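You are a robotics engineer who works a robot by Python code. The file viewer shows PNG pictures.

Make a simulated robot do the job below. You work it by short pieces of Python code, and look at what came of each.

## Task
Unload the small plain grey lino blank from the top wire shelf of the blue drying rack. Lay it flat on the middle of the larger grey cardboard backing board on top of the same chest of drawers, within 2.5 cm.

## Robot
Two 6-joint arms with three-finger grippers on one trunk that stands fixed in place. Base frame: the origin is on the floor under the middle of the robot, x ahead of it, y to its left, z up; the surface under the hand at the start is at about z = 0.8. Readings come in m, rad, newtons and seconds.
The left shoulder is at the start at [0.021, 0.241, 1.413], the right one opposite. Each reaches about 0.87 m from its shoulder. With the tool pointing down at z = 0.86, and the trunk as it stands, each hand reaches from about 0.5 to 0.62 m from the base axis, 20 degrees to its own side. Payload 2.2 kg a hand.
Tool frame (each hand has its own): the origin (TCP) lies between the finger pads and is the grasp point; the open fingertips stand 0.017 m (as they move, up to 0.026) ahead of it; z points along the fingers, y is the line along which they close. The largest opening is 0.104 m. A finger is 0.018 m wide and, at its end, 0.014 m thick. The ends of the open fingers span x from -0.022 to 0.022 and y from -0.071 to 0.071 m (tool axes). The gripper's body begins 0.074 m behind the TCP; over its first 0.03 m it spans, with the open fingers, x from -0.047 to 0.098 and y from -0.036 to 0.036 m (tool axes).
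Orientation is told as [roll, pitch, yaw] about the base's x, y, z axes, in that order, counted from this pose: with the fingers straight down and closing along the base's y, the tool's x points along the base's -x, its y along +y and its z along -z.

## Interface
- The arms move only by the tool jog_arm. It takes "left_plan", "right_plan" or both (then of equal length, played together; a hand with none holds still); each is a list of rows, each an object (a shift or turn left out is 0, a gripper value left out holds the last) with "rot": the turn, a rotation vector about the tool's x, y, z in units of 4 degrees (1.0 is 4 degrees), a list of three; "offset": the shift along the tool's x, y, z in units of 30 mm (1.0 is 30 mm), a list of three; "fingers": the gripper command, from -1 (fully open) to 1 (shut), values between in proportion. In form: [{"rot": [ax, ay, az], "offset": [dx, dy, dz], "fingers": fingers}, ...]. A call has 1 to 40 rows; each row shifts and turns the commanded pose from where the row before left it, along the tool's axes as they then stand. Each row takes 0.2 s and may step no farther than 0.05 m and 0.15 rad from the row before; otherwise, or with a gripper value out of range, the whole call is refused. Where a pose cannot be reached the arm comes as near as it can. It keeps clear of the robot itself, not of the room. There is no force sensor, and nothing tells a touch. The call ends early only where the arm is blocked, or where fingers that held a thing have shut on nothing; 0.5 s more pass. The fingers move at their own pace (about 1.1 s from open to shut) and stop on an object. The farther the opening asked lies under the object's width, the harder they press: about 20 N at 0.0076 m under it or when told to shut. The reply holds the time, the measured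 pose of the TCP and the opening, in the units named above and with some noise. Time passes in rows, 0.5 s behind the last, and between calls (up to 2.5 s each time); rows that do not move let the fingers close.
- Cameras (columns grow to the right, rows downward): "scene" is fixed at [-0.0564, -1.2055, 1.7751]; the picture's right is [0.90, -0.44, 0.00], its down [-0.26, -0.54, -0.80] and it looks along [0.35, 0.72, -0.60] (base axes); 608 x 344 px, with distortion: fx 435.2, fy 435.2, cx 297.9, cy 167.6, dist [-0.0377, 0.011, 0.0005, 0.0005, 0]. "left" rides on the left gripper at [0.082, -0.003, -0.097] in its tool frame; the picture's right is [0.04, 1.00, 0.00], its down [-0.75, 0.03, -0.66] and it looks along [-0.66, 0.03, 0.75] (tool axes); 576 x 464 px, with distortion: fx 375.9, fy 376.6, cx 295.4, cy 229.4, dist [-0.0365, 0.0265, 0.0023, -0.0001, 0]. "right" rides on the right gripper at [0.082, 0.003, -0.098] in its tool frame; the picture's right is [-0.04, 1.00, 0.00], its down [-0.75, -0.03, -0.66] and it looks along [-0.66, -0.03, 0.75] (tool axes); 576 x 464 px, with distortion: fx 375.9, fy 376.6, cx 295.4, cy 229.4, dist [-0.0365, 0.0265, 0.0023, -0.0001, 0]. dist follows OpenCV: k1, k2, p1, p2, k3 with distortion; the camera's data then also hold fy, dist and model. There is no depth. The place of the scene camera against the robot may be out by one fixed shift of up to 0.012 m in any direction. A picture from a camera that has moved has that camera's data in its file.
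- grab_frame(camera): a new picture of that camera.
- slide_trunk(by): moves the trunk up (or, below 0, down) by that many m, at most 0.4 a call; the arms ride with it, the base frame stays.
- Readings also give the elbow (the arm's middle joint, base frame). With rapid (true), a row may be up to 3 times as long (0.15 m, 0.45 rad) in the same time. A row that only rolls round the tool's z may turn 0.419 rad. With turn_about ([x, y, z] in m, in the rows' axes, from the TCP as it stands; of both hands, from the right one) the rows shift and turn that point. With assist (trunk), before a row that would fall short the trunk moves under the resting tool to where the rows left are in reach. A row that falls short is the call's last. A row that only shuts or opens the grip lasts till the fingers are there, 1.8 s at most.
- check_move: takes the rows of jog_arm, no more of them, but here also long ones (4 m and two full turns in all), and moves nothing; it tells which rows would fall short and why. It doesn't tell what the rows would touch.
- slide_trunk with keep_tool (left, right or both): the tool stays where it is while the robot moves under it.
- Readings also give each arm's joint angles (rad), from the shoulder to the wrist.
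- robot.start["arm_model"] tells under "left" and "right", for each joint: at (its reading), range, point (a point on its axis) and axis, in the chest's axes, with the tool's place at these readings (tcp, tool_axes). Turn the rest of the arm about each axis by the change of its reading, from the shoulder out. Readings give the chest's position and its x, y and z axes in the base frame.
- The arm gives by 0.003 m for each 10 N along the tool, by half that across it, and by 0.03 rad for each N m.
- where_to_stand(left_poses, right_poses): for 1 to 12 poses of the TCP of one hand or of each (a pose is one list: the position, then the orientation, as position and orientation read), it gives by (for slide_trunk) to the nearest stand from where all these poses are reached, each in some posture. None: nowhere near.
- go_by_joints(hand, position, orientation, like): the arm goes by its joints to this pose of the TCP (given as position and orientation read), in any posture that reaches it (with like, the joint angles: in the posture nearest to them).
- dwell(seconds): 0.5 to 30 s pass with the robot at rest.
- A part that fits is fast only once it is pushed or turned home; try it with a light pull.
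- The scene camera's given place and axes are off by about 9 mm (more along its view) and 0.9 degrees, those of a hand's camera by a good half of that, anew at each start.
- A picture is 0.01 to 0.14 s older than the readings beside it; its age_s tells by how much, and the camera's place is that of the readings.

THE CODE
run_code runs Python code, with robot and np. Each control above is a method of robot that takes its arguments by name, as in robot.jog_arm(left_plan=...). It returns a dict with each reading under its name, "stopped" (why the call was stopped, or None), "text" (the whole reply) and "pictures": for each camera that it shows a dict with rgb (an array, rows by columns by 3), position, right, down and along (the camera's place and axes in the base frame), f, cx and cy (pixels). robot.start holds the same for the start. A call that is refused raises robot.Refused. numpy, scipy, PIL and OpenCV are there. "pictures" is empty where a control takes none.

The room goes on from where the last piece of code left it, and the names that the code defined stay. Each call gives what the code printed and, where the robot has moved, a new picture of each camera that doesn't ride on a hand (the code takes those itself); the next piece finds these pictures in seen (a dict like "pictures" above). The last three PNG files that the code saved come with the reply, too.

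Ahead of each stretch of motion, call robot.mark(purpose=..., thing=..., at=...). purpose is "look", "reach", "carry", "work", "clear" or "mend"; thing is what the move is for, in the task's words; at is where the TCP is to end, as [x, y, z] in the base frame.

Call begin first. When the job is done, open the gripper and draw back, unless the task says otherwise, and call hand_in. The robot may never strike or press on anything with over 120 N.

Request:
begin()

```text
The code runs in /workdir/runs/start0.
time_s: 0.0
left_position: [0.2681, 0.3305, 1.2405]
left_orientation: [-0.002, 0.003, 0.0]
left_width: 0.1037
left_joint angles: [-0.07, 2.135, 0.0, 2.503, 1.871, -1.08, 0.876]
left_elbow: [0.0644, 0.5307, 1.594]
right_position: [0.3639, -0.5391, 1.2821]
right_orientation: [-0.002, -0.002, 0.001]
right_width: 0.1038
right_joint angles: [0.412, 1.37, 0.0, 1.791, 1.468, -2.011, 0.239]
right_elbow: [0.0764, -0.5757, 1.3617]
trunk travel left (down, up): [-0.605, 0.137]
chest position: [0.0018, 0.0006, 1.4128]
chest axes: [[1.0, 0.0002, -0.0043], [-0.0002, 1.0, 0.0001], [0.0043, -0.0001, 1.0]]
at 0 s; pictures: scene
```

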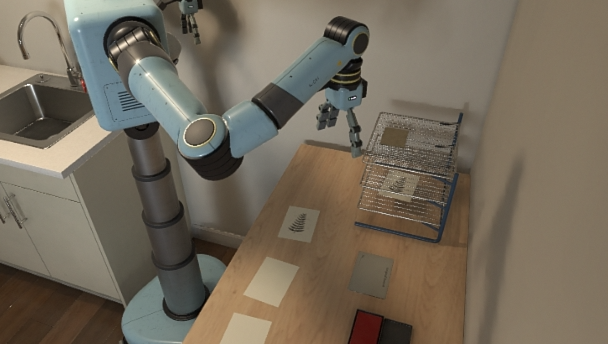

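```python
from PIL import Image
import cv2
print(robot.start.keys())
print(robot.start['arm_model'])
def save(p,name,scale=1,crop=None):
    im=Image.fromarray(p['rgb'])
    if crop: im=im.crop(crop)
    im=im.resize((int(im.width*scale),int(im.height*scale)),Image.LANCZOS)
    im.save(name)
S=robot.grab_frame(camera='scene')['pictures']['scene']
print({k:v for k,v in S.items() if k!='rgb'})
R0=robot.grab_frame(camera='right')['pictures']['right']
L0=robot.grab_frame(camera='left')['pictures']['left']
print({k:v for k,v in R0.items() if k!='rgb'})
save(S,'s.png',5,(300,80,500,344))
save(R0,'r.png',2);save(L0,'l.png',1.5)
```

```text
dict_keys(['stopped', 'text', 'time_s', 'left_position', 'left_orientation', 'left_width', 'left_joint angles', 'left_elbow', 'right_position', 'right_orientation', 'right_width', 'right_joint angles', 'right_elbow', 'trunk travel left (down, up)', 'chest position', 'chest axes', 'pictures', 'arm_model'])
{'left': {'at': [-0.07034, 2.13384, 0.0, 2.50263, 1.87082, -1.08071, 0.87685], 'range': [[-1.15192, 2.96706], [-0.40143, 2.56563], [0.0, 0.0], [0.03491, 2.51327], [-2.86234, 2.86234], [-2.00713, 2.00713], [-3.00197, 3.00197]], 'point': [[0.0197, 0.1703, 0.0002], [0.0197, 0.2413, 0.0002], [0.0235, 0.3283, 0.0551], [0.0629, 0.5315, 0.1808], [0.1452, 0.478, 0.1412], [0.2668, 0.3318, 0.0401], [0.2669, 0.3317, -0.0149]], 'axis': [[0.0, -1.0, 0.0001], [0.9975, 0.0, -0.0701], [0.0, 0.0, 0.0], [-0.0592, 0.5338, -0.8436], [-0.5648, 0.6788, 0.4692], [-0.7688, -0.6395, -0.0002], [-0.0013, 0.0012, 1.0]], 'slides': [False, False, False, False, False, False, False], 'tcp': [0.2671, 0.3315, -0.172], 'tool_axes': [[-1.0, 0.0, -0.0013], [0.0, 1.0, -0.0012], [0.0013, -0.0012, -1.0]]}, 'right': {'at': [0.41172, 1.36921, 0.0, 1.79071, 1.46782, -2.00992, 0.23841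], 'range': [[-1.15192, 2.96706], [-0.40143, 2.56563], [0.0, 0.0], [0.03491, 2.51327], [-2.86234, 2.86234], [-2.00713, 2.00713], [-3.00197, 3.00197]], 'point': [[0.0197, -0.1701, 0.0003], [0.0197, -0.2411, 0.0003], [0.0279, -0.342, -0.0186], [0.0751, -0.5774, -0.0505], [0.1724, -0.5848, -0.0096], [0.3613, -0.5387, 0.0832], [0.3616, -0.5387, 0.0282]], 'axis': [[0.0, -1.0, 0.0001], [-0.9164, 0.0, -0.4004], [0.0, 0.0, 0.0], [-0.3923, -0.2002, 0.8978], [0.8768, 0.2137, 0.4307], [0.2363, -0.9717, 0.0012], [0.0062, 0.0003, -1.0]], 'slides': [False, False, False, False, False, False, False], 'tcp': [0.3626, -0.5387, -0.129], 'tool_axes': [[-1.0, -0.0002, -0.0062], [-0.0002, 1.0, 0.0003], [0.0062, 0.0003, -1.0]]}}
{'position': array([-0.0564, -1.2055,  1.7751]), 'right': array([ 0.8991, -0.4378,  0.    ]), 'down': array([-0.2605, -0.5351, -0.8036]), 'along': array([ 0.3518,  0.7225, -0.5951]), 'f': 435.2, 'cx': 297.9, 'cy': 167.6, 'fy': 435.2, 'dist': array([-0.0377,  0.011 ,  0.0005,  0.0005,  0.    ]), 'model': 'radial', 'age_s': 0.105}
{'position': array([ 0.2812, -0.5358,  1.3803]), 'right': array([3.940e-02, 9.992e-01, 1.000e-04]), 'down': array([ 0.7526, -0.0298,  0.6578]), 'along': array([ 0.6573, -0.0258, -0.7532]), 'f': 375.9, 'cx': 295.4, 'cy': 229.4, 'fy': 376.6, 'dist': array([-0.0365,  0.0265,  0.0023, -0.0001,  0.    ]), 'model': 'radial', 'age_s': 0.041}
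at 0 s; pictures: s.png, r.png, l.png
```

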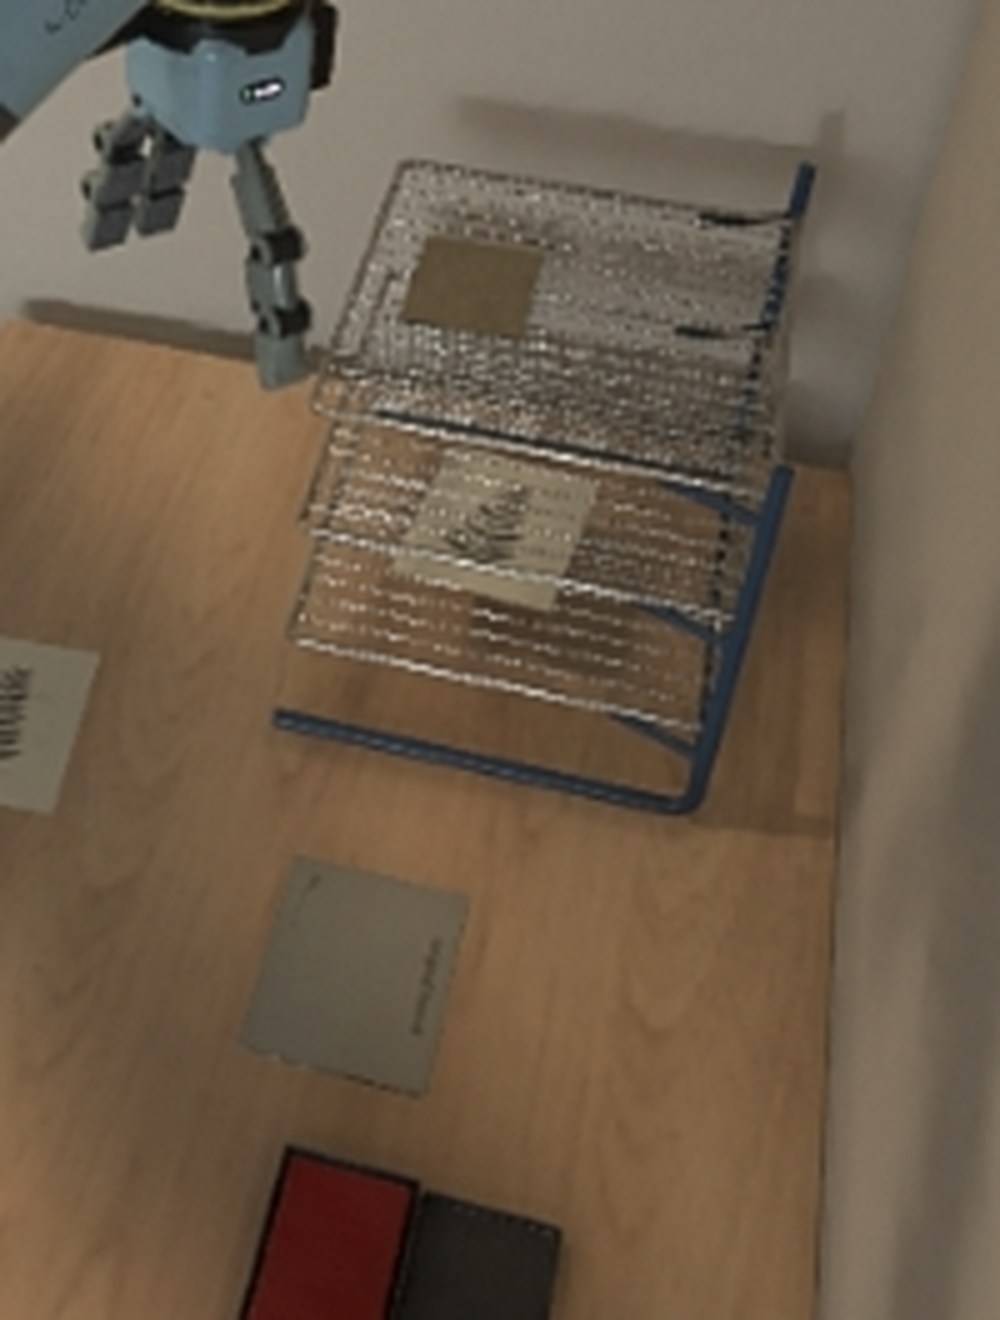

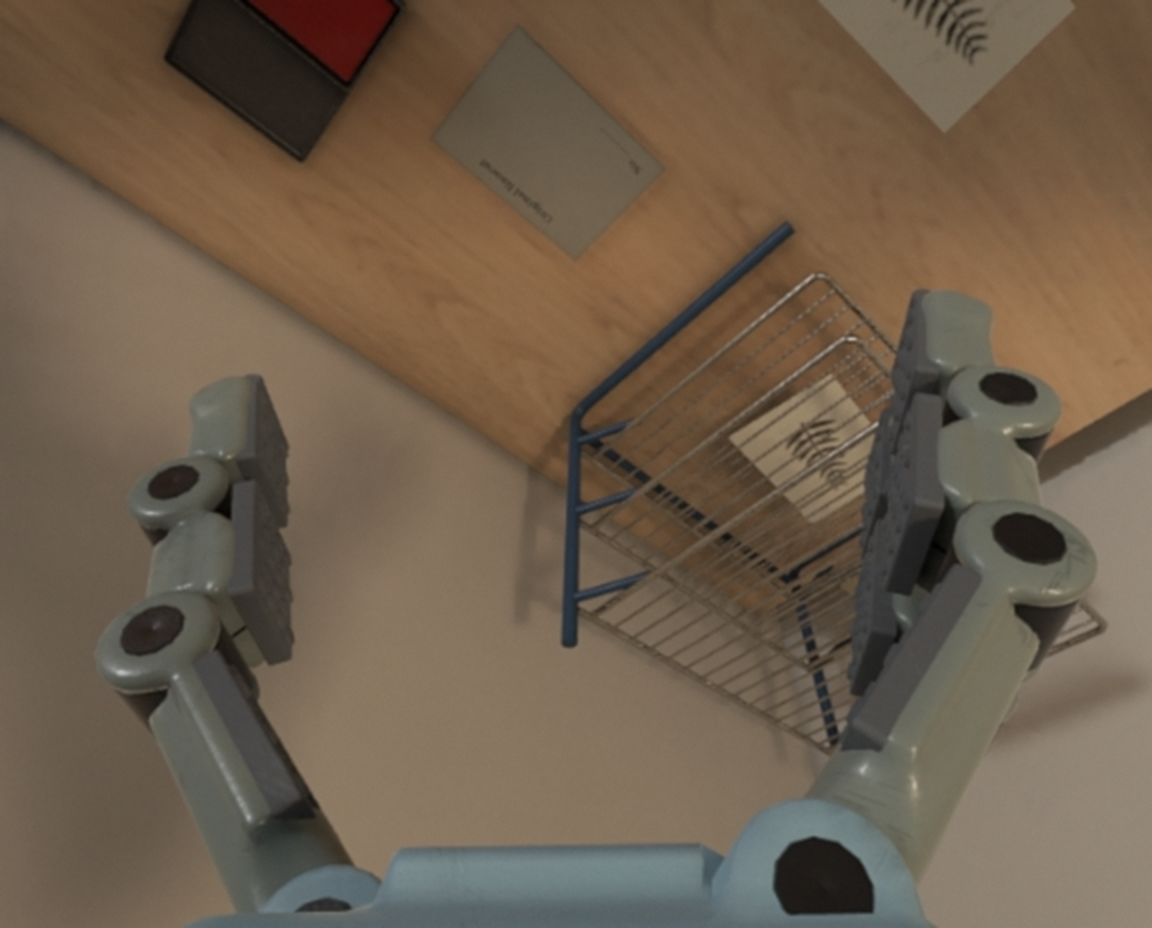

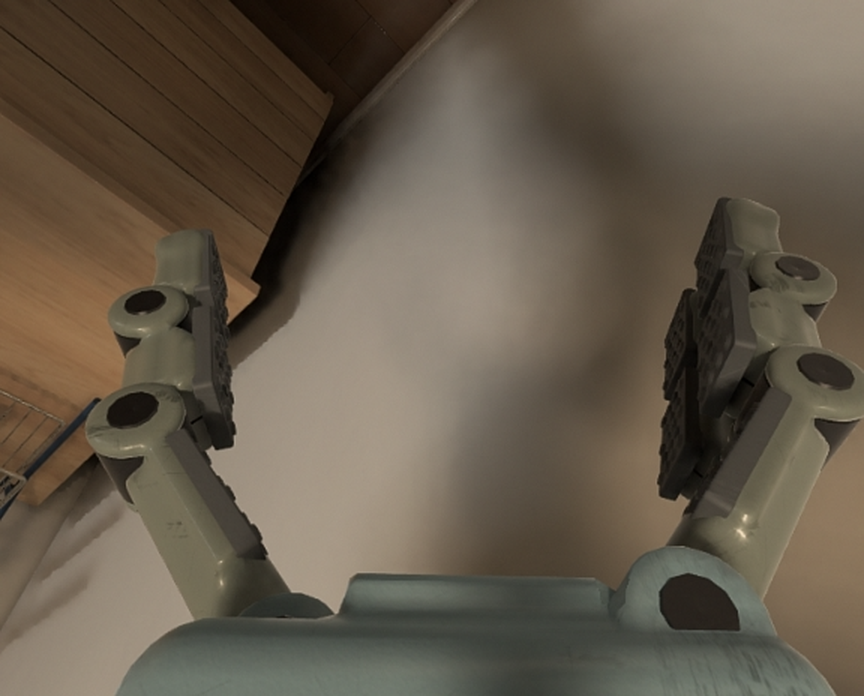

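```python
def ray(p,uv):
    K=np.array([[p['f'],0,p['cx']],[0,p['fy'],p['cy']],[0,0,1]])
    n=cv2.undistortPoints(np.array([[uv]],float),K,np.array(p['dist']))[0,0]
    d=n[0]*p['right']+n[1]*p['down']+p['along']
    return np.array(p['position']),d/np.linalg.norm(d)
def onz(p,uv,z):
    o,d=ray(p,uv); return o+d*(z-o[2])/d[2]
def tri(*obs):
    A=np.zeros((3,3));b=np.zeros(3);rs=[]
    for p,uv in obs:
        o,d=ray(p,uv);M=np.eye(3)-np.outer(d,d);A+=M;b+=M@o;rs.append((o,M))
    x=np.linalg.solve(A,b)
    return x,[float(np.linalg.norm(M@(x-o))) for o,M in rs]
def proj(p,X):
    X=np.atleast_2d(X)-p['position']
    c=np.stack([X@p['right'],X@p['down'],X@p['along']],1)
    K=np.array([[p['f'],0,p['cx']],[0,p['fy'],p['cy']],[0,0,1]])
    return cv2.projectPoints(c,np.zeros(3),np.zeros(3),K,np.array(p['dist']))[0][:,0]
np.set_printoptions(precision=4,suppress=True)
s=lambda x,y:(300+(x+.5)/5-.5,80+(y+.5)/5-.5)
r=lambda x,y:((x+.5)/2-.5,(y+.5)/2-.5)
pairs={'b1':(s(298,856),r(665,170)),'b2':(s(470,897),r(577,260)),'b3':(s(425,1097),r(431,137)),'b4':(s(241,1046),r(519,26)),
'foot':(s(275,717),r(791,228)),'posttop':(s(783,470),r(569,643)),'bend':(s(692,805),r(578,413)),'shelf1':(s(290,638),r(820,272)),'shelf2':(s(302,530),r(853,336)),
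'shelf3far':(s(403,160),r(1106,627)),'print':(s(553,610),r(729,437)),'print2':(s(392,570),r(833,377)),'fern':(s(100,655),r(945,132)),'ink':(s(562,1228),r(303,160))}
for k,(a,b) in pairs.items(): print(k,*tri((S,a),(R0,b)))
save(R0,'r.png',5,(350,120,576,390))
save(S,'s.png',12,(355,100,440,185))
```

```text
b1 [ 0.4913 -0.489   0.8139] [0.002280475802433524, 0.002280475802433444]
b2 [ 0.5641 -0.5591  0.812 ] [0.0030101826712876424, 0.00301018267128735]
b3 [ 0.4613 -0.6618  0.8107] [0.0025451130392762154, 0.002545113039276061]
b4 [ 0.3911 -0.5897  0.8105] [0.002524086148099949, 0.0025240861480999425]
foot [ 0.5366 -0.39    0.8227] [0.001904112990536706, 0.001904112990536715]
posttop [ 0.7195 -0.5678  1.0753] [0.0035962780958312688, 0.0035962780958311204]
bend [ 0.719  -0.5657  0.8201] [0.0055748146589463116, 0.005574814658946197]
shelf1 [ 0.5502 -0.377   0.8725] [0.0027912484494428216, 0.002791248449442855]
shelf2 [ 0.554  -0.3732  0.9544] [0.0021532669962164965, 0.0021532669962164757]
shelf3far [ 0.7554 -0.1693  1.0501] [0.005769331927223543, 0.005769331927223343]
print [ 0.7085 -0.4316  0.8744] [0.005323294300437207, 0.005323294300437206]
print2 [ 0.6447 -0.3511  0.8731] [0.002216862449878081, 0.002216862449878215]
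fern [ 0.4678 -0.287   0.8191] [0.0015562805420385217, 0.0015562805420383996]
ink [ 0.4734 -0.7599  0.8152] [0.003834253194570476, 0.0038342531945704307]
at 0 s; pictures: r.png, s.png
```

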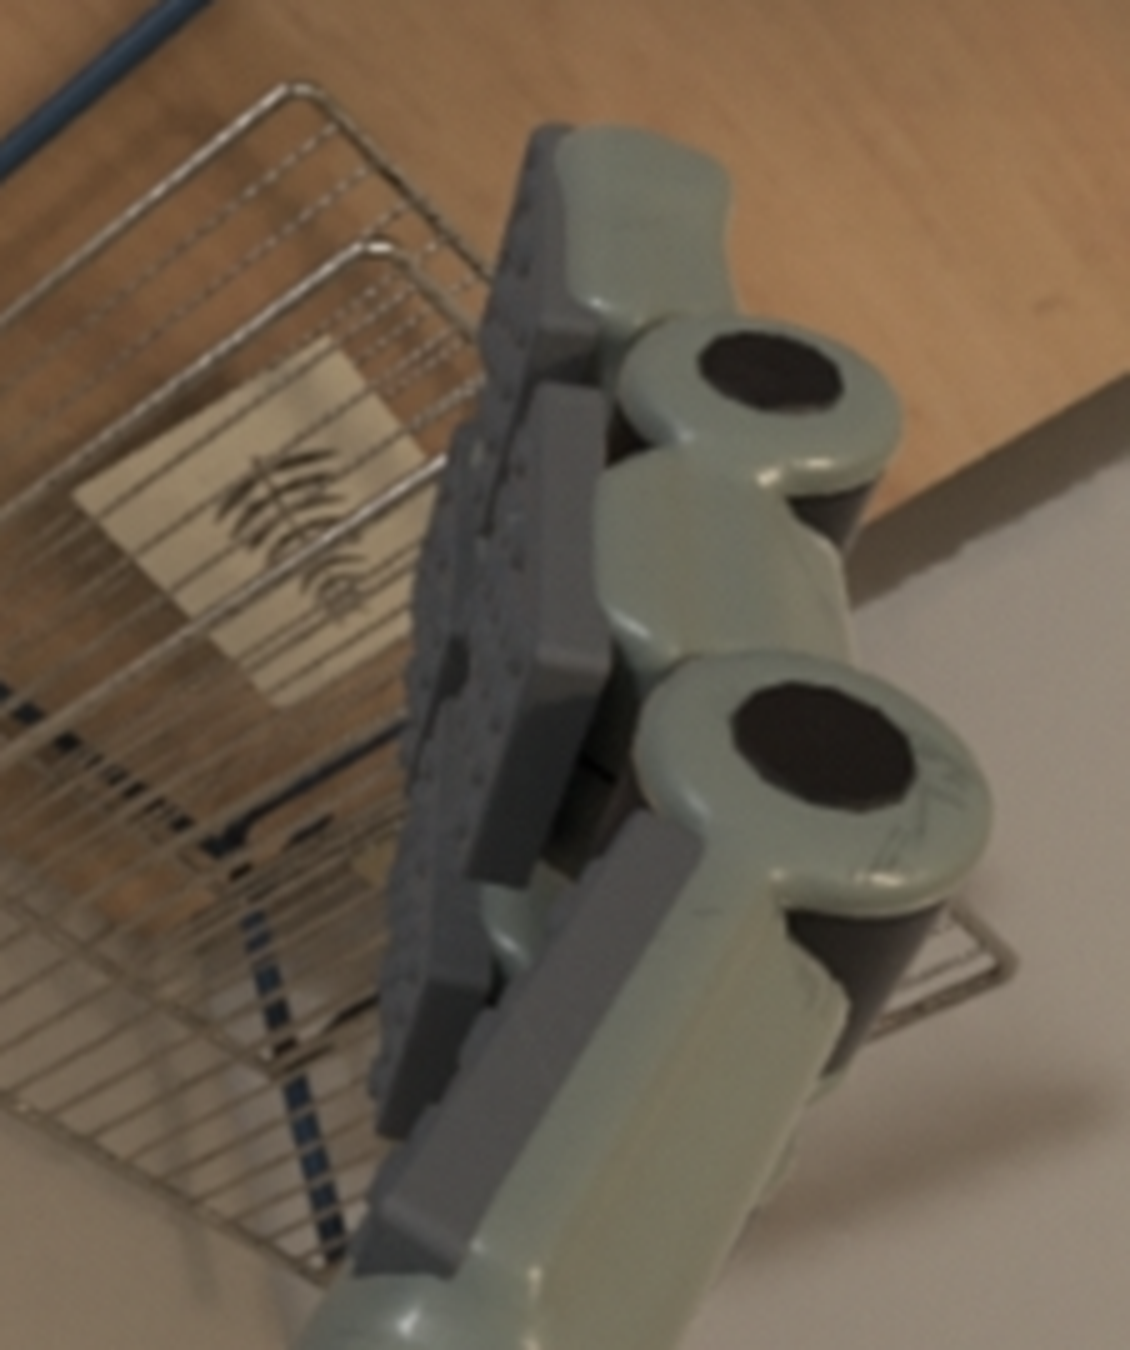

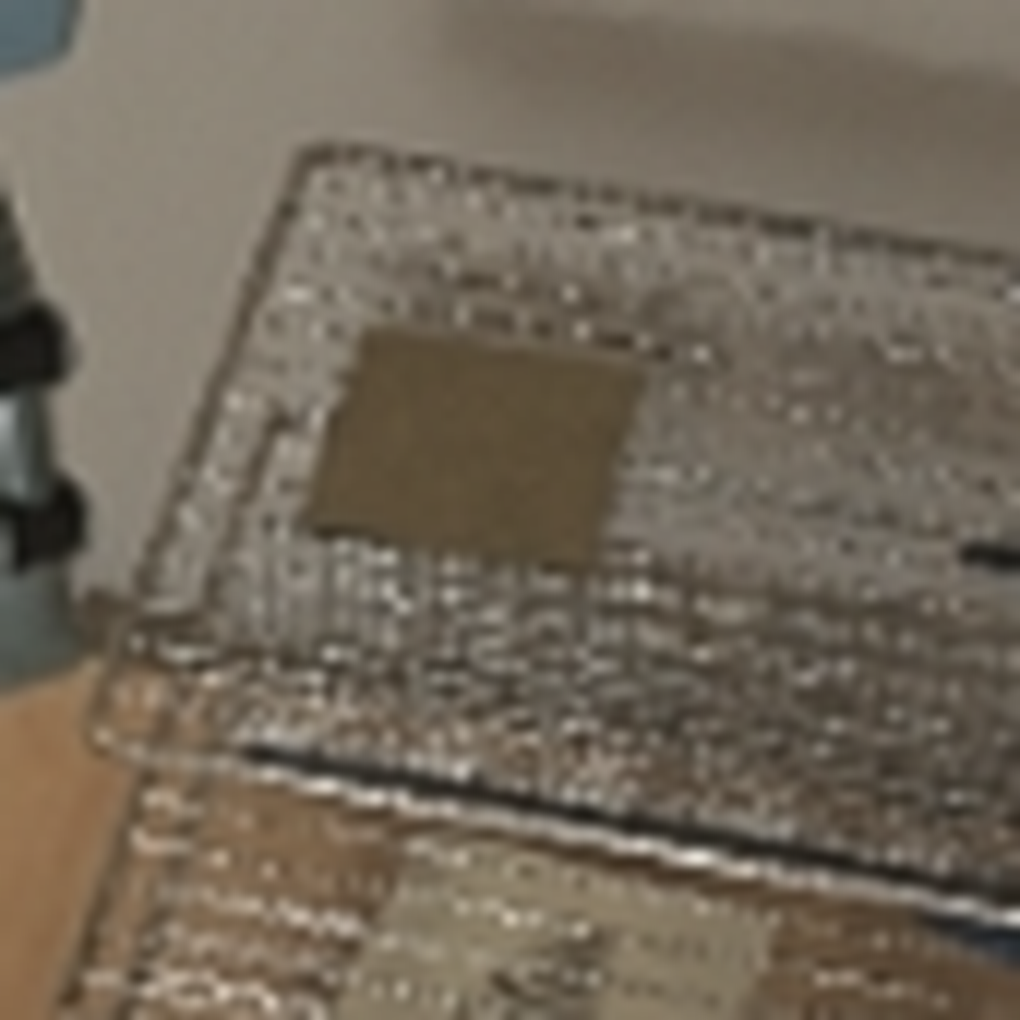

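```python
s2=lambda x,y:(355+(x+.5)/12-.5,100+(y+.5)/12-.5)
bl=[s2(368,325),s2(650,365),s2(596,572),s2(303,532)]
for z in (1.03,1.04,1.05):
    P=np.array([onz(S,u,z) for u in bl]);print(z,P,P.mean(0),[np.linalg.norm(P[i]-P[(i+1)%4]) for i in range(4)],[np.degrees(np.arctan2(*(P[(i+1)%4]-P[i])[1::-1])) for i in range(4)])
print(tri((S,bl[2]),(R0,(350+352/5-.4,120+858/5-.4))))
for u in [s2(310,148),s2(85,745),s(790,213),s(765,495)]: print(onz(S,u,1.04))
for u in [s(850,470),s(815,1319),(305,143),(184,343)]: print(onz(S,u,.81))
save(S,'s.png',2.5)
```

```text
1.03 [[ 0.7429 -0.2226  1.03  ]
 [ 0.8    -0.2735  1.03  ]
 [ 0.7245 -0.3492  1.03  ]
 [ 0.6673 -0.3009  1.03  ]] [ 0.7337 -0.2866  1.03  ] [np.float64(0.07649862913256868), np.float64(0.10696525521398828), np.float64(0.07487022823157684), np.float64(0.10876034747566299)] [np.float64(-41.688506158479484), np.float64(-134.91151708675153), np.float64(139.7478824935659), np.float64(46.012981643405126)]
1.04 [[ 0.7321 -0.2358  1.04  ]
 [ 0.7885 -0.286   1.04  ]
 [ 0.714  -0.3607  1.04  ]
 [ 0.6576 -0.313   1.04  ]] [ 0.7231 -0.2989  1.04  ] [np.float64(0.07547193970655104), np.float64(0.10552967267185995), np.float64(0.07386539360224421), np.float64(0.10730067296921202)] [np.float64(-41.68850615847941), np.float64(-134.91151708675147), np.float64(139.7478824935659), np.float64(46.01298164340514)]
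1.05 [[ 0.7214 -0.249   1.05  ]
 [ 0.777  -0.2985  1.05  ]
 [ 0.7035 -0.3722  1.05  ]
 [ 0.6479 -0.3252  1.05  ]] [ 0.7125 -0.3112  1.05  ] [np.float64(0.07444525028053366), np.float64(0.10409409012973161), np.float64(0.07286055897291158), np.float64(0.10584099846276097)] [np.float64(-41.68850615847929), np.float64(-134.91151708675156), np.float64(139.7478824935659), np.float64(46.01298164340512)]
(array([ 0.6951, -0.3788,  1.0508]), [0.005293809530364411, 0.005293809530364015])
[ 0.7742 -0.1476  1.04  ]
[ 0.5567 -0.3676  1.04  ]
[ 0.9664 -0.3172  1.04  ]
[ 0.7392 -0.5454  1.04  ]
[ 1.0656 -0.3433  0.81  ]
[ 0.5597 -0.8531  0.81  ]
[0.6129 0.1036 0.81  ]
[-0.0473 -0.5554  0.81  ]
at 0 s; pictures: s.png
```

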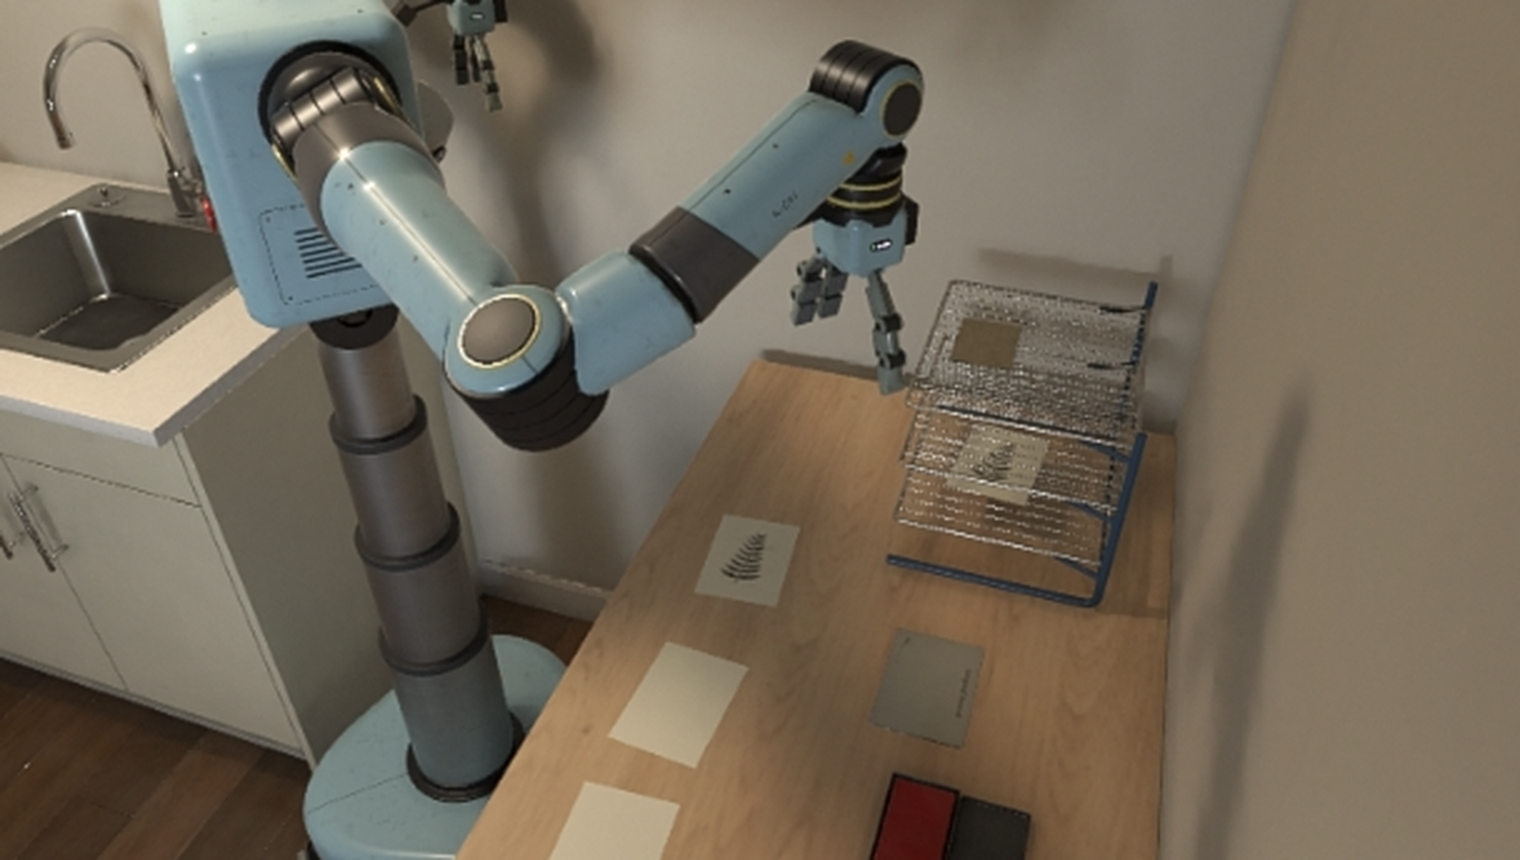

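```python
from scipy.spatial.transform import Rotation as Rot
from scipy.optimize import least_squares
RD=np.diag([-1.,1,-1])
def o2R(o): return Rot.from_euler('xyz',o).as_matrix()@RD
def R2o(R): return Rot.from_matrix(R@RD).as_euler('xyz')
AM=robot.start['arm_model']['right']
def fk(q,full=False):
    T=np.eye(4);pts=[]
    for i in range(7):
        a=np.array(AM['axis'][i]);p=np.array(AM['point'][i])
        pts.append(T[:3,:3]@p+T[:3,3])
        if np.linalg.norm(a)<.5: continue
        Rm=Rot.from_rotvec(a/np.linalg.norm(a)*(q[i]-AM['at'][i])).as_matrix()
        M=np.eye(4);M[:3,:3]=Rm;M[:3,3]=p-Rm@p;T=T@M
    P=T[:3,:3]@np.array(AM['tcp'])+T[:3,3];R=T[:3,:3]@np.array(AM['tool_axes']).T
    return (P,R,pts) if full else (P,R)
for e in (0.035,.1,.2,.3,.4,.5,.6,.7,.8):
    q=list(AM['at']);q[3]=e;P,R,pts=fk(q,True);print(e,np.linalg.norm(pts[5]-pts[1]))
C=np.array([.7145,-.313,1.042]);ul=np.array([np.cos(np.radians(46)),np.sin(np.radians(46)),0]);us=np.array([-ul[1],ul[0],0])
def Rg(yaw,t,c=0):
    # lean wrist towards -ul by t, towards +us by c
    return Rot.from_rotvec(-us*np.radians(t)).as_matrix()@Rot.from_rotvec(-ul*np.radians(c)).as_matrix()@o2R([0,0,np.radians(yaw)])
sh=np.array([.0215,-.2405])
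for yaw in (46,-134):
  for off in (0,.015,.025):
    for t in (8,12,16,20,25):
        c=np.degrees(.013*np.sin(np.radians(t))/.074)*(-1 if yaw==46 else 1)
        R=Rg(yaw,t,c);tip=C-ul*off;P=tip-R[:,2]*.024;W=P-R[:,2]*.2122
        w=robot.where_to_stand(right_poses=[list(P)+list(R2o(R))])
        print(yaw,off,t,round(c,1),round(np.linalg.norm(W[:2]-sh),4),w['text'][:100].replace('\n',' '))
```

```text
0.035 0.6610160780084868
0.1 0.66226685821908
0.2 0.6628272607678943
0.3 0.6617335596917647
0.4 0.6589885017045848
0.5 0.6545989811105551
0.6 0.6485760234988923
0.7 0.6409347597304247
0.8 0.6316943903703459
46 0 8 -1.4 0.6817 by: None
46 0 12 -2.1 0.6748 by: None
46 0 16 -2.8 0.6683 by: None
46 0 20 -3.4 0.6622 by: None
46 0 25 -4.3 0.6554 by: None
46 0.015 8 -1.4 0.6731 by: None
46 0.015 12 -2.1 0.6664 by: None
46 0.015 16 -2.8 0.6602 by: None
46 0.015 20 -3.4 0.6545 by: None
46 0.015 25 -4.3 0.6479 by: None
46 0.025 8 -1.4 0.6675 by: None
46 0.025 12 -2.1 0.661 by: None
46 0.025 16 -2.8 0.655 by: None
46 0.025 20 -3.4 0.6494 by: None
46 0.025 25 -4.3 0.6431 by: None
-134 0 8 1.4 0.6724 by: None
-134 0 12 2.1 0.6606 by: None
-134 0 16 2.8 0.6492 by: None
-134 0 20 3.4 0.6383 by: -0.2
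-134 0 25 4.3 0.6253 by: -0.2
-134 0.015 8 1.4 0.6636 by: None
-134 0.015 12 2.1 0.6521 by: None
-134 0.015 16 2.8 0.6409 by: None
-134 0.015 20 3.4 0.6302 by: -0.2
-134 0.015 25 4.3 0.6175 by: -0.2
-134 0.025 8 1.4 0.6579 by: None
-134 0.025 12 2.1 0.6465 by: None
-134 0.025 16 2.8 0.6355 by: -0.2
-134 0.025 20 3.4 0.625 by: -0.2
-134 0.025 25 4.3 0.6125 by: -0.2
at 0 s; pictures: scene
```

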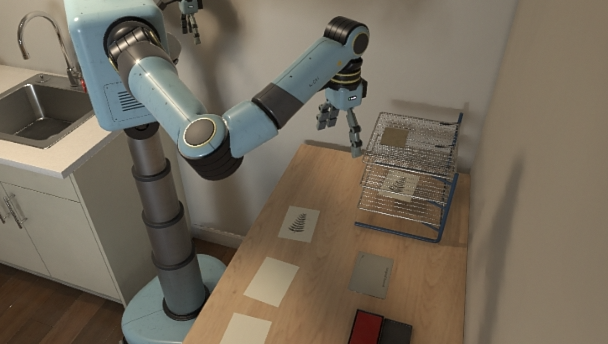

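```python
def rows_from(P0,R0_,poses,fingers=None):
    rows=[];P=P0;R=R0_
    for i,(Pn,Rn) in enumerate(poses):
        row={'offset':[float(v) for v in R.T@(Pn-P)/.03],'rot':[float(v) for v in np.degrees(Rot.from_matrix(R.T@Rn).as_rotvec())/4]}
        if fingers is not None and fingers[i] is not None: row['fingers']=float(fingers[i])
        rows.append(row);P=Pn;R=Rn
    return rows
Pc=np.array(robot.start['right_position']);Rc=o2R(robot.start['right_orientation'])
for yaw,off,t,c in [(46,.025,12,0),(46,.025,16,0),(46,.025,20,0),(46,.025,8,0),(46,.025,4,0),(-134,.025,8,1.4),(-134,.025,10,1.7),(-134,.025,12,2.1),(-134,.025,16,2.8)]:
    R=Rg(yaw,t,c);tip=C-ul*off+[0,0,.14];P=tip-R[:,2]*.024;W=P-R[:,2]*.2122
    w=robot.check_move(right_plan=rows_from(Pc,Rc,[(P,R)]))
    print(yaw,off,t,c,round(np.linalg.norm(W-[*sh,1.413]),4),w['text'])
```

```text
46 0.025 12 0 0.6537 right hand would fall short: row 1 (row 1: joint 5 at its end (1 is at the shoulder); short by 0.393 m and 0.82 rad; another posture of the arm reaches the last pose; with assist the robot looks for a place from which the rows are in reach)
46 0.025 16 0 0.6452 right hand would fall short: row 1 (row 1: joint 5 at its end (1 is at the shoulder); short by 0.392 m and 0.838 rad; another posture of the arm reaches the last pose; with assist the robot looks for a place from which the rows are in reach)
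46 0.025 20 0 0.6372 right hand would fall short: row 1 (row 1: joint 5 at its end (1 is at the shoulder); short by 0.389 m and 0.873 rad; another posture of the arm reaches the last pose; with assist the robot looks for a place from which the rows are in reach)
46 0.025 8 0 0.6627 right hand would fall short: row 1 (row 1: joint 5 at its end (1 is at the shoulder); short by 0.395 m and 0.803 rad; another posture of the arm reaches the last pose; with assist the robot looks for a place from which the rows are in reach)
46 0.025 4 0 0.672 right hand would fall short: row 1 (row 1: joint 5 at its end (1 is at the shoulder); short by 0.396 m and 0.785 rad; no clear posture reaches the last pose from here; it does with the tool turned by [-0.367, -0.384, -0.035] rad about the base axes; with assist the robot looks for a place from which the rows are in reach)
-134 0.025 8 1.4 0.6579 right hand would fall short: row 1 (row 1: joint 5 at its end (1 is at the shoulder); short by 0.395 m and 2.321 rad; another posture of the arm reaches the last pose; with assist the robot looks for a place from which the rows are in reach)
-134 0.025 10 1.7 0.6524 right hand would fall short: row 1 (row 1: joint 5 at its end (1 is at the shoulder); short by 0.394 m and 2.321 rad; another posture of the arm reaches the last pose; with assist the robot looks for a place from which the rows are in reach)
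-134 0.025 12 2.1 0.6465 right hand would fall short: row 1 (row 1: joint 5 at its end (1 is at the shoulder); short by 0.393 m and 2.321 rad; another posture of the arm reaches the last pose; with assist the robot looks for a place from which the rows are in reach)
-134 0.025 16 2.8 0.6355 right hand would fall short: row 1 (row 1: joint 5 at its end (1 is at the shoulder); short by 0.392 m and 2.339 rad; another posture of the arm reaches the last pose; with assist the robot looks for a place from which the rows are in reach)
at 0 s; pictures: scene
```

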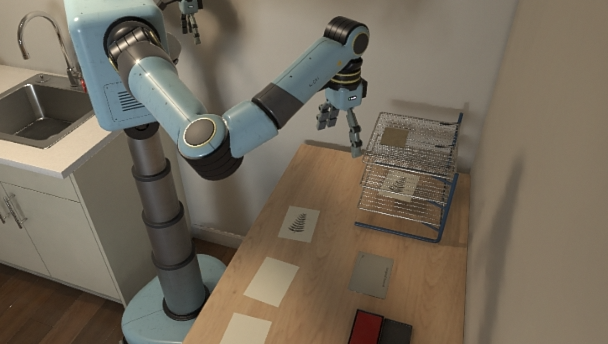

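```python
CH=np.array(robot.start['chest position']);CA=np.array(robot.start['chest axes']).T
rng=np.array(AM['range']);idx=[0,1,3,4,5,6]
def ik(P,R,q0,dz=0,ch=None):
    ch=CH+[0,0,dz] if ch is None else ch
    Pl=CA.T@(P-ch);Rl=CA.T@R
    def f(x):
        q=np.zeros(7);q[idx]=x;p,r_=fk(q)
        return np.r_[p-Pl,.3*Rot.from_matrix(r_.T@Rl).as_rotvec()]
    x0=np.clip(np.array(q0)[idx],rng[idx,0]+1e-4,rng[idx,1]-1e-4)
    s_=least_squares(f,x0,bounds=(rng[idx,0],rng[idx,1]))
    q=np.zeros(7);q[idx]=s_.x;return q,np.linalg.norm(s_.fun)
q0=robot.start['right_joint angles']
for yaw,off,t,c in [(46,.025,10,0),(46,.025,12,0),(46,.025,14,0),(46,.025,16,0),(46,.025,20,0),(-134,.025,8,1.4),(-134,.025,10,1.7),(-134,.025,12,2.1),(-134,.025,16,2.8)]:
    R=Rg(yaw,t,c);tip=C-ul*off+[0,0,.14];P=tip-R[:,2]*.024;W=P-R[:,2]*.2122
    w=robot.check_move(right_plan=rows_from(Pc,Rc,[(Pc+[0.02,0,-.1],Rc),(P+[-.1,0,-.05],R),(P,R)]))
    print(yaw,off,t,c,round(np.linalg.norm(W-[*sh,1.413]),4),w['text'],ik(P,R,q0))
```

```text
46 0.025 10 0 0.6582 right hand would fall short: row 2, 3 (row 2: joint 5 at its end (1 is at the shoulder); short by 0.255 m and 0.698 rad; another posture of the arm reaches the last pose; with assist the robot looks for a place from which the rows are in reach) (array([ 1.3705,  0.1876,  0.    ,  0.4235,  0.1844, -1.6936, -0.9526]), np.float64(3.64464767101219e-09))
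46 0.025 12 0 0.6537 right hand would fall short: row 2, 3 (row 2: joint 5 at its end (1 is at the shoulder); short by 0.248 m and 0.698 rad; another posture of the arm reaches the last pose; with assist the robot looks for a place from which the rows are in reach) (array([ 1.3217,  0.2002,  0.    ,  0.5173,  0.2276, -1.7197, -0.9461]), np.float64(3.285337705535848e-14))
46 0.025 14 0 0.6494 right hand would fall short: row 2, 3 (row 2: joint 5 at its end (1 is at the shoulder); short by 0.245 m and 0.698 rad; another posture of the arm reaches the last pose; with assist the robot looks for a place from which the rows are in reach) (array([ 1.2833,  0.2129,  0.    ,  0.5886,  0.2698, -1.7335, -0.9398]), np.float64(2.32768273908707e-13))
46 0.025 16 0 0.6452 right hand would fall short: row 2, 3 (row 2: joint 5 at its end (1 is at the shoulder); short by 0.234 m and 0.663 rad; another posture of the arm reaches the last pose; with assist the robot looks for a place from which the rows are in reach) (array([ 1.2502,  0.2258,  0.    ,  0.6477,  0.3119, -1.7403, -0.9335]), np.float64(1.0410543189292451e-09))
46 0.025 20 0 0.6372 right hand would fall short: row 2 (row 2: joint 5 at its end (1 is at the shoulder); short by 0.208 m and 0.611 rad; another posture of the arm reaches the last pose; with assist the robot looks for a place from which the rows are in reach) (array([ 1.1928,  0.2519,  0.    ,  0.7438,  0.3963, -1.7401, -0.9205]), np.float64(3.452982446145554e-12))
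-134 0.025 8 1.4 0.6579 right hand would fall short: row 2, 3 (row 2: joint 5 at its end (1 is at the shoulder); short by 0.266 m and 2.094 rad; another posture of the arm reaches the last pose; with assist the robot looks for a place from which the rows are in reach) (array([ 1.3714,  0.1721,  0.    ,  0.4267,  0.1368, -1.6959,  2.1979]), np.float64(3.100489016707873e-12))
-134 0.025 10 1.7 0.6524 right hand would fall short: row 2, 3 (row 2: joint 5 at its end (1 is at the shoulder); short by 0.265 m and 2.094 rad; another posture of the arm reaches the last pose; with assist the robot looks for a place from which the rows are in reach) (array([ 1.3138,  0.1839,  0.    ,  0.54  ,  0.1771, -1.7279,  2.2056]), np.float64(3.9581626171186674e-10))
-134 0.025 12 2.1 0.6465 right hand would fall short: row 2, 3 (row 2: joint 5 at its end (1 is at the shoulder); short by 0.264 m and 2.094 rad; another posture of the arm reaches the last pose; with assist the robot looks for a place from which the rows are in reach) (array([ 1.2674,  0.1956,  0.    ,  0.6288,  0.2157, -1.7449,  2.2144]), np.float64(3.99536096315901e-12))
-134 0.025 16 2.8 0.6355 right hand would fall short: row 2 (row 2: joint 5 at its end (1 is at the shoulder); short by 0.258 m and 2.059 rad; another posture of the arm reaches the last pose; with assist the robot looks for a place from which the rows are in reach) (array([ 1.1949,  0.2199,  0.    ,  0.761 ,  0.2927, -1.7543,  2.2328]), np.float64(1.3148569537267326e-08))
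at 0 s; pictures: scene
```

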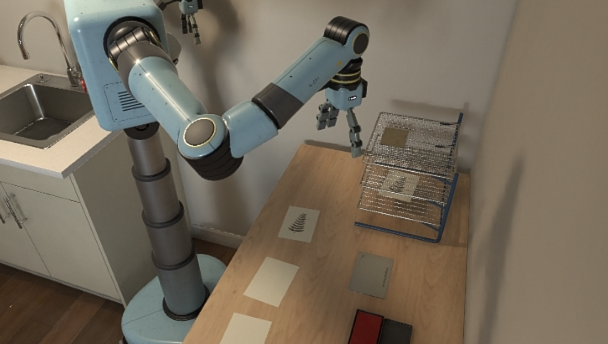

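```python
for yaw,off,t,c in [(46,.025,10,0),(46,.025,12,0),(46,.025,14,0),(46,.025,16,0),(46,.025,18,0),(46,.025,20,0),(-134,.025,8,1.4),(-134,.025,10,1.7),(-134,.025,12,2.1),(-134,.025,14,2.4),(-134,.025,16,2.8)]:
    R=Rg(yaw,t,c);tip=C-ul*off+[0,0,.14];P=tip-R[:,2]*.024;W=P-R[:,2]*.2122
    w=robot.check_move(right_plan=rows_from(Pc,Rc,[(Pc+[0.02,0,-.15],Rc),(P+[-.1,0,-.13],R),(P+[-.04,0,-.08],R),(P,R)]))
    print(yaw,off,t,c,round(np.linalg.norm(W-[*sh,1.413]),4),w['text'],ik(P+[-.1,0,-.05],R,q0))
```

```text
46 0.025 10 0 0.6582 every row is in reach (array([ 0.8474,  0.268 ,  0.    ,  1.2838,  0.3653, -2.0071, -0.816 ]), np.float64(0.007880327049534057))
46 0.025 12 0 0.6537 every row is in reach (array([ 0.8294,  0.2847,  0.    ,  1.319 ,  0.4113, -2.0071, -0.7974]), np.float64(0.0029767472122902766))
46 0.025 14 0 0.6494 every row is in reach (array([ 0.8128,  0.3017,  0.    ,  1.3462,  0.4567, -1.9979, -0.7809]), np.float64(3.9527864374746876e-10))
46 0.025 16 0 0.6452 every row is in reach (array([ 0.7952,  0.3198,  0.    ,  1.3667,  0.5035, -1.9756, -0.7669]), np.float64(1.2282443292646138e-13))
46 0.025 18 0 0.6411 every row is in reach (array([ 0.7773,  0.3382,  0.    ,  1.3859,  0.55  , -1.9513, -0.7537]), np.float64(1.3077832604551149e-08))
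46 0.025 20 0 0.6372 every row is in reach (array([ 0.7592,  0.3568,  0.    ,  1.404 ,  0.5959, -1.925 , -0.7414]), np.float64(1.9117722058252435e-15))
-134 0.025 8 1.4 0.6579 right hand would fall short: row 2 (row 2: joint 5 at its end (1 is at the shoulder); short by 0.214 m and 1.658 rad; another posture of the arm reaches the last pose; with assist the robot looks for a place from which the rows are in reach) (array([ 0.8527,  0.2461,  0.    ,  1.278 ,  0.3   , -2.0071,  2.31  ]), np.float64(0.01072287025126423))
-134 0.025 10 1.7 0.6524 right hand would fall short: row 2 (row 2: joint 5 at its end (1 is at the shoulder); short by 0.207 m and 1.606 rad; another posture of the arm reaches the last pose; with assist the robot looks for a place from which the rows are in reach) (array([ 0.8306,  0.2625,  0.    ,  1.322 ,  0.3436, -2.0071,  2.3296]), np.float64(0.005982030752779668))
-134 0.025 12 2.1 0.6465 every row is in reach (array([ 0.8104,  0.2777,  0.    ,  1.3636,  0.3833, -2.0071,  2.3495]), np.float64(0.0005305383833886315))
-134 0.025 14 2.4 0.6411 every row is in reach (array([ 0.7907,  0.2948,  0.    ,  1.3914,  0.4263, -1.9869,  2.3663]), np.float64(2.476133717686823e-07))
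-134 0.025 16 2.8 0.6355 every row is in reach (array([ 0.7696,  0.3123,  0.    ,  1.4188,  0.4681, -1.9621,  2.3827]), np.float64(3.265032290164951e-09))
at 0 s; pictures: scene
```

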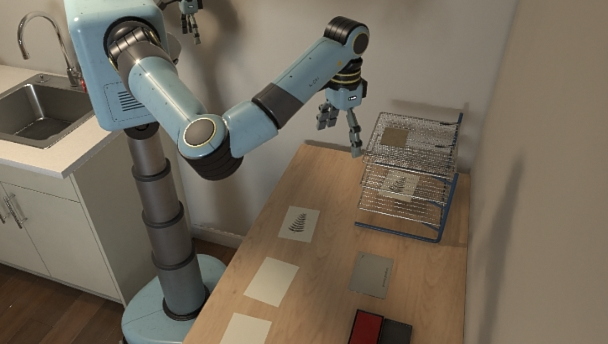

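```python
def fkb(q,dz=0):
    P,R=fk(q);R=Rot.from_matrix(CA@R).as_matrix();return CH+[0,0,dz]+CA@P,R
Rp=Rg(-134,11,1.9);Pp=C-ul*.025+[0,0,.10]-Rp[:,2]*.024
q1,e=ik(Pp,Rp,[1.3,.2,0,.6,.2,-1.7,2.2]);print(Pp,q1,e)
q0=np.array(q0)
def path(N,a=0,b=1):
    out=[]
    for i in range(1,N+1):
        u=i/N;u=.5*u+.5*(3*u*u-2*u**3);u=a+(b-a)*u
        out.append(fkb(q0+(q1-q0)*u))
    return out
ps=path(22)
for P,R in ps: print(P,np.degrees(R2o(R)))
rows=rows_from(Pc,Rc,ps)
print(max(np.linalg.norm(r_['offset'])*.03 for r_ in rows),max(np.radians(np.linalg.norm(r_['rot'])*4) for r_ in rows))
print(robot.check_move(right_plan=rows)['text'])
camP=np.array([.082,.003,-.098]);camR=Rc.T@np.stack([R0['right'],R0['down'],R0['along']],1)
def vcam(P,R):
    M=R@camR;return dict(R0,position=P+R@camP,right=M[:,0],down=M[:,1],along=M[:,2])
BC=np.array([C+a*ul*.0525+b*us*.037 for a,b in [(1,1),(1,-1),(-1,-1),(-1,1)]])
for i in (8,10,12,14,16,18,21): print(i,proj(vcam(*ps[i]),BC).round().tolist())
```

```text
[ 0.6934 -0.3337  1.1655] [ 1.2358  0.1889  0.      0.5687  0.2034 -1.667   2.2019] 9.701532127738351e-11
[ 0.3738 -0.5431  1.28  ] [ 0.8662 -1.7045 -4.6353]
[ 0.3861 -0.5487  1.2767] [  2.2273  -3.3848 -10.286 ]
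[ 0.4001 -0.5548  1.2725] [  4.0946  -4.8629 -16.8544]
[ 0.4157 -0.5608  1.2672] [  6.4283  -5.8856 -24.2034]
[ 0.4326 -0.5662  1.2607] [  9.0897  -6.2274 -32.1529]
[ 0.4507 -0.5703  1.2529] [ 11.8483  -5.7351 -40.4823]
[ 0.4698 -0.5726  1.244 ] [ 14.4185  -4.3645 -48.9573]
[ 0.4896 -0.5724  1.2341] [ 16.5156  -2.196  -57.3717]
[ 0.5101 -0.5692  1.2235] [ 17.9109   0.5775 -65.5812]
[ 0.5309 -0.5626  1.2126] [ 18.4667   3.6857 -73.5124]
[ 0.5518 -0.5524  1.2018] [ 18.1488   6.8266 -81.1433]
[ 0.5723 -0.5387  1.1917] [ 17.0242   9.7119 -88.4679]
[ 0.5921 -0.5216  1.1827] [ 15.2488  12.1066 -95.4633]
[ 0.6107 -0.5018  1.1751] [  13.0449   13.8575 -102.0727]
[ 0.6278 -0.4799  1.1692] [  10.6668   14.9075 -108.2118]
[ 0.6431 -0.4566  1.1649] [   8.3581   15.2914 -113.791 ]
[ 0.6564 -0.4328  1.1624] [   6.3128   15.1155 -118.7423]
[ 0.6676 -0.4093  1.1613] [   4.652    14.5279 -123.034 ]
[ 0.6767 -0.387   1.1614] [   3.4205   13.6881 -126.6713]
[ 0.6839 -0.3666  1.1624] [   2.5987   12.7438 -129.6845]
[ 0.6894 -0.3486  1.1639] [   2.1218   11.8171 -132.1145]
[ 0.6934 -0.3337  1.1655] [   1.9   11.  -134. ]
0.028454132950412197 0.15401013652812484
every row is in reach
8 [[940.0, -664.0], [748.0, -257.0], [569.0, -133.0], [607.0, -354.0]]
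10 [[986.0, -1597.0], [744.0, -559.0], [494.0, -228.0], [456.0, -521.0]]
12 [[526.0, -1697.0], [591.0, -671.0], [384.0, -206.0], [256.0, -407.0]]
14 [[203.0, -851.0], [415.0, -481.0], [310.0, -102.0], [162.0, -189.0]]
16 [[154.0, -365.0], [340.0, -272.0], [293.0, 11.0], [154.0, -22.0]]
18 [[170.0, -159.0], [330.0, -138.0], [310.0, 94.0], [184.0, 86.0]]
21 [[213.0, -25.0], [354.0, -32.0], [350.0, 159.0], [237.0, 165.0]]
at 0 s; pictures: scene
```

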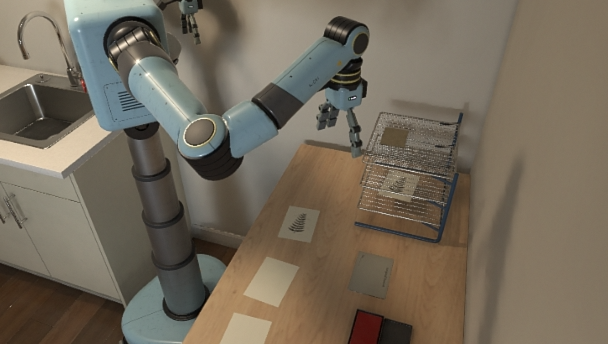

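```python
def path2(N,k):
    out=[]
    for i in range(1,N+1):
        u=i/N;u=.5*u+.5*(3*u*u-2*u**3)
        Pj,Rj=fkb(q0+(q1-q0)*u)
        d=(Pp-Pc);v=(Pj-Pc)[:2]@d[:2]/(d[:2]@d[:2])
        Pl=Pc+d*v;Pl[2]=Pj[2]-.012*np.sin(np.pi*u)
        out.append((Pl*k+Pj*(1-k),Rj))
    return out
for k in (1,.7):
    ps=path2(24,k);q=q0;js=[]
    for P,R in ps:
        q,e=ik(P,R,q);js.append((round(q[5],3),round(e,4)))
    print(k,np.array(js).T)
    rows=rows_from(Pc,Rc,ps)
    print(max(np.radians(np.linalg.norm(r_['rot'])*4) for r_ in rows),robot.check_move(right_plan=rows)['text'])
```

```text
1 [[-1.949 -1.866 -1.772 -1.682 -1.639 -1.64  -1.66  -1.689 -1.725 -1.764
  -1.802 -1.837 -1.866 -1.887 -1.899 -1.902 -1.896 -1.882 -1.86  -1.832
  -1.798 -1.759 -1.715 -1.667]
 [ 0.     0.     0.     0.     0.     0.     0.     0.     0.     0.
   0.     0.     0.     0.     0.     0.     0.     0.     0.     0.
   0.     0.     0.     0.   ]]
0.14111942806916788 every row is in reach
0.7 [[-1.967 -1.914 -1.863 -1.82  -1.791 -1.775 -1.772 -1.778 -1.791 -1.809
  -1.827 -1.845 -1.86  -1.869 -1.873 -1.871 -1.862 -1.847 -1.827 -1.801
  -1.772 -1.739 -1.704 -1.667]
 [ 0.     0.     0.     0.     0.     0.     0.     0.     0.     0.
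   0.     0.     0.     0.     0.     0.     0.     0.     0.     0.
   0.     0.     0.     0.   ]]
0.14111942806916788 every row is in reach
at 0 s; pictures: scene
```

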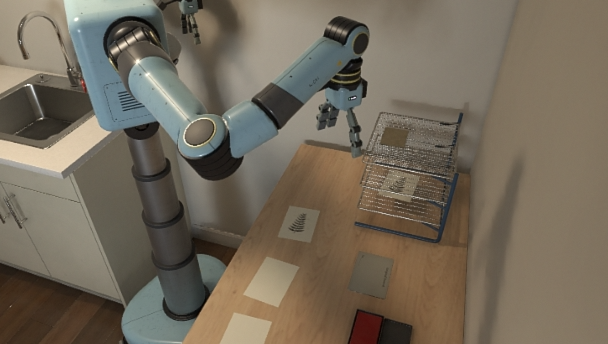

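```python
def avg(cam,n=6):
    fr=[robot.grab_frame(camera=cam) for _ in range(n)]
    ps_=[f['pictures'][cam] for f in fr]
    p=dict(ps_[0]);p['rgbf']=np.mean([x['rgb'].astype(float) for x in ps_],0);p['rgb']=p['rgbf'].round().astype(np.uint8)
    for k in ('position','right','down','along'): p[k]=np.mean([x[k] for x in ps_],0)
    p['sd']=np.std([x['position'] for x in ps_],0)
    p['fr']=fr[-1]
    if 'right_position' in fr[0]:
        p['P']=np.mean([f['right_position'] for f in fr],0);p['R']=Rot.from_matrix([o2R(f['right_orientation']) for f in fr]).mean().as_matrix();p['w']=np.mean([f['right_width'] for f in fr])
    return p
RA0=avg('right');SA0=avg('scene')
print(RA0['sd'],RA0['fr'].keys())
ps=path2(24,.9)
rows=rows_from(Pc,Rc,ps,[None]*10+[-.75]+[None]*13)
robot.mark(purpose='reach',thing='grey lino blank',at=[float(v) for v in Pp-[0,0,.1]])
m=robot.jog_arm(right_plan=rows);print(m['text'])
RA1=avg('right');save(RA1,'r.png',2)
```

```text
[0. 0. 0.] dict_keys(['stopped', 'text', 'taken', 'pictures'])
time_s: 5.2
left_position: [0.2686, 0.3309, 1.2401]
left_orientation: [-0.001, 0.003, 0.0]
left_width: 0.1037
left_joint angles: [-0.073, 2.136, 0.0, 2.503, 1.871, -1.077, 0.878]
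left_elbow: [0.064, 0.5323, 1.5934]
right_position: [0.6939, -0.3333, 1.1651]
right_orientation: [0.028, 0.191, -2.342]
right_width: 0.0908
right_joint angles: [1.244, 0.187, 0.0, 0.555, 0.202, -1.665, 2.204]
right_elbow: [0.3485, -0.3065, 1.3339]
right joints allow a turn about the tool's z of: [0.698, -5.061]
trunk travel left (down, up): [-0.605, 0.137]
chest position: [0.0021, 0.001, 1.4128]
chest axes: [[1.0, 0.0, -0.0045], [0.0, 1.0, -0.0003], [0.0045, 0.0003, 1.0]]
at 5 s; pictures: scene, r.png
```

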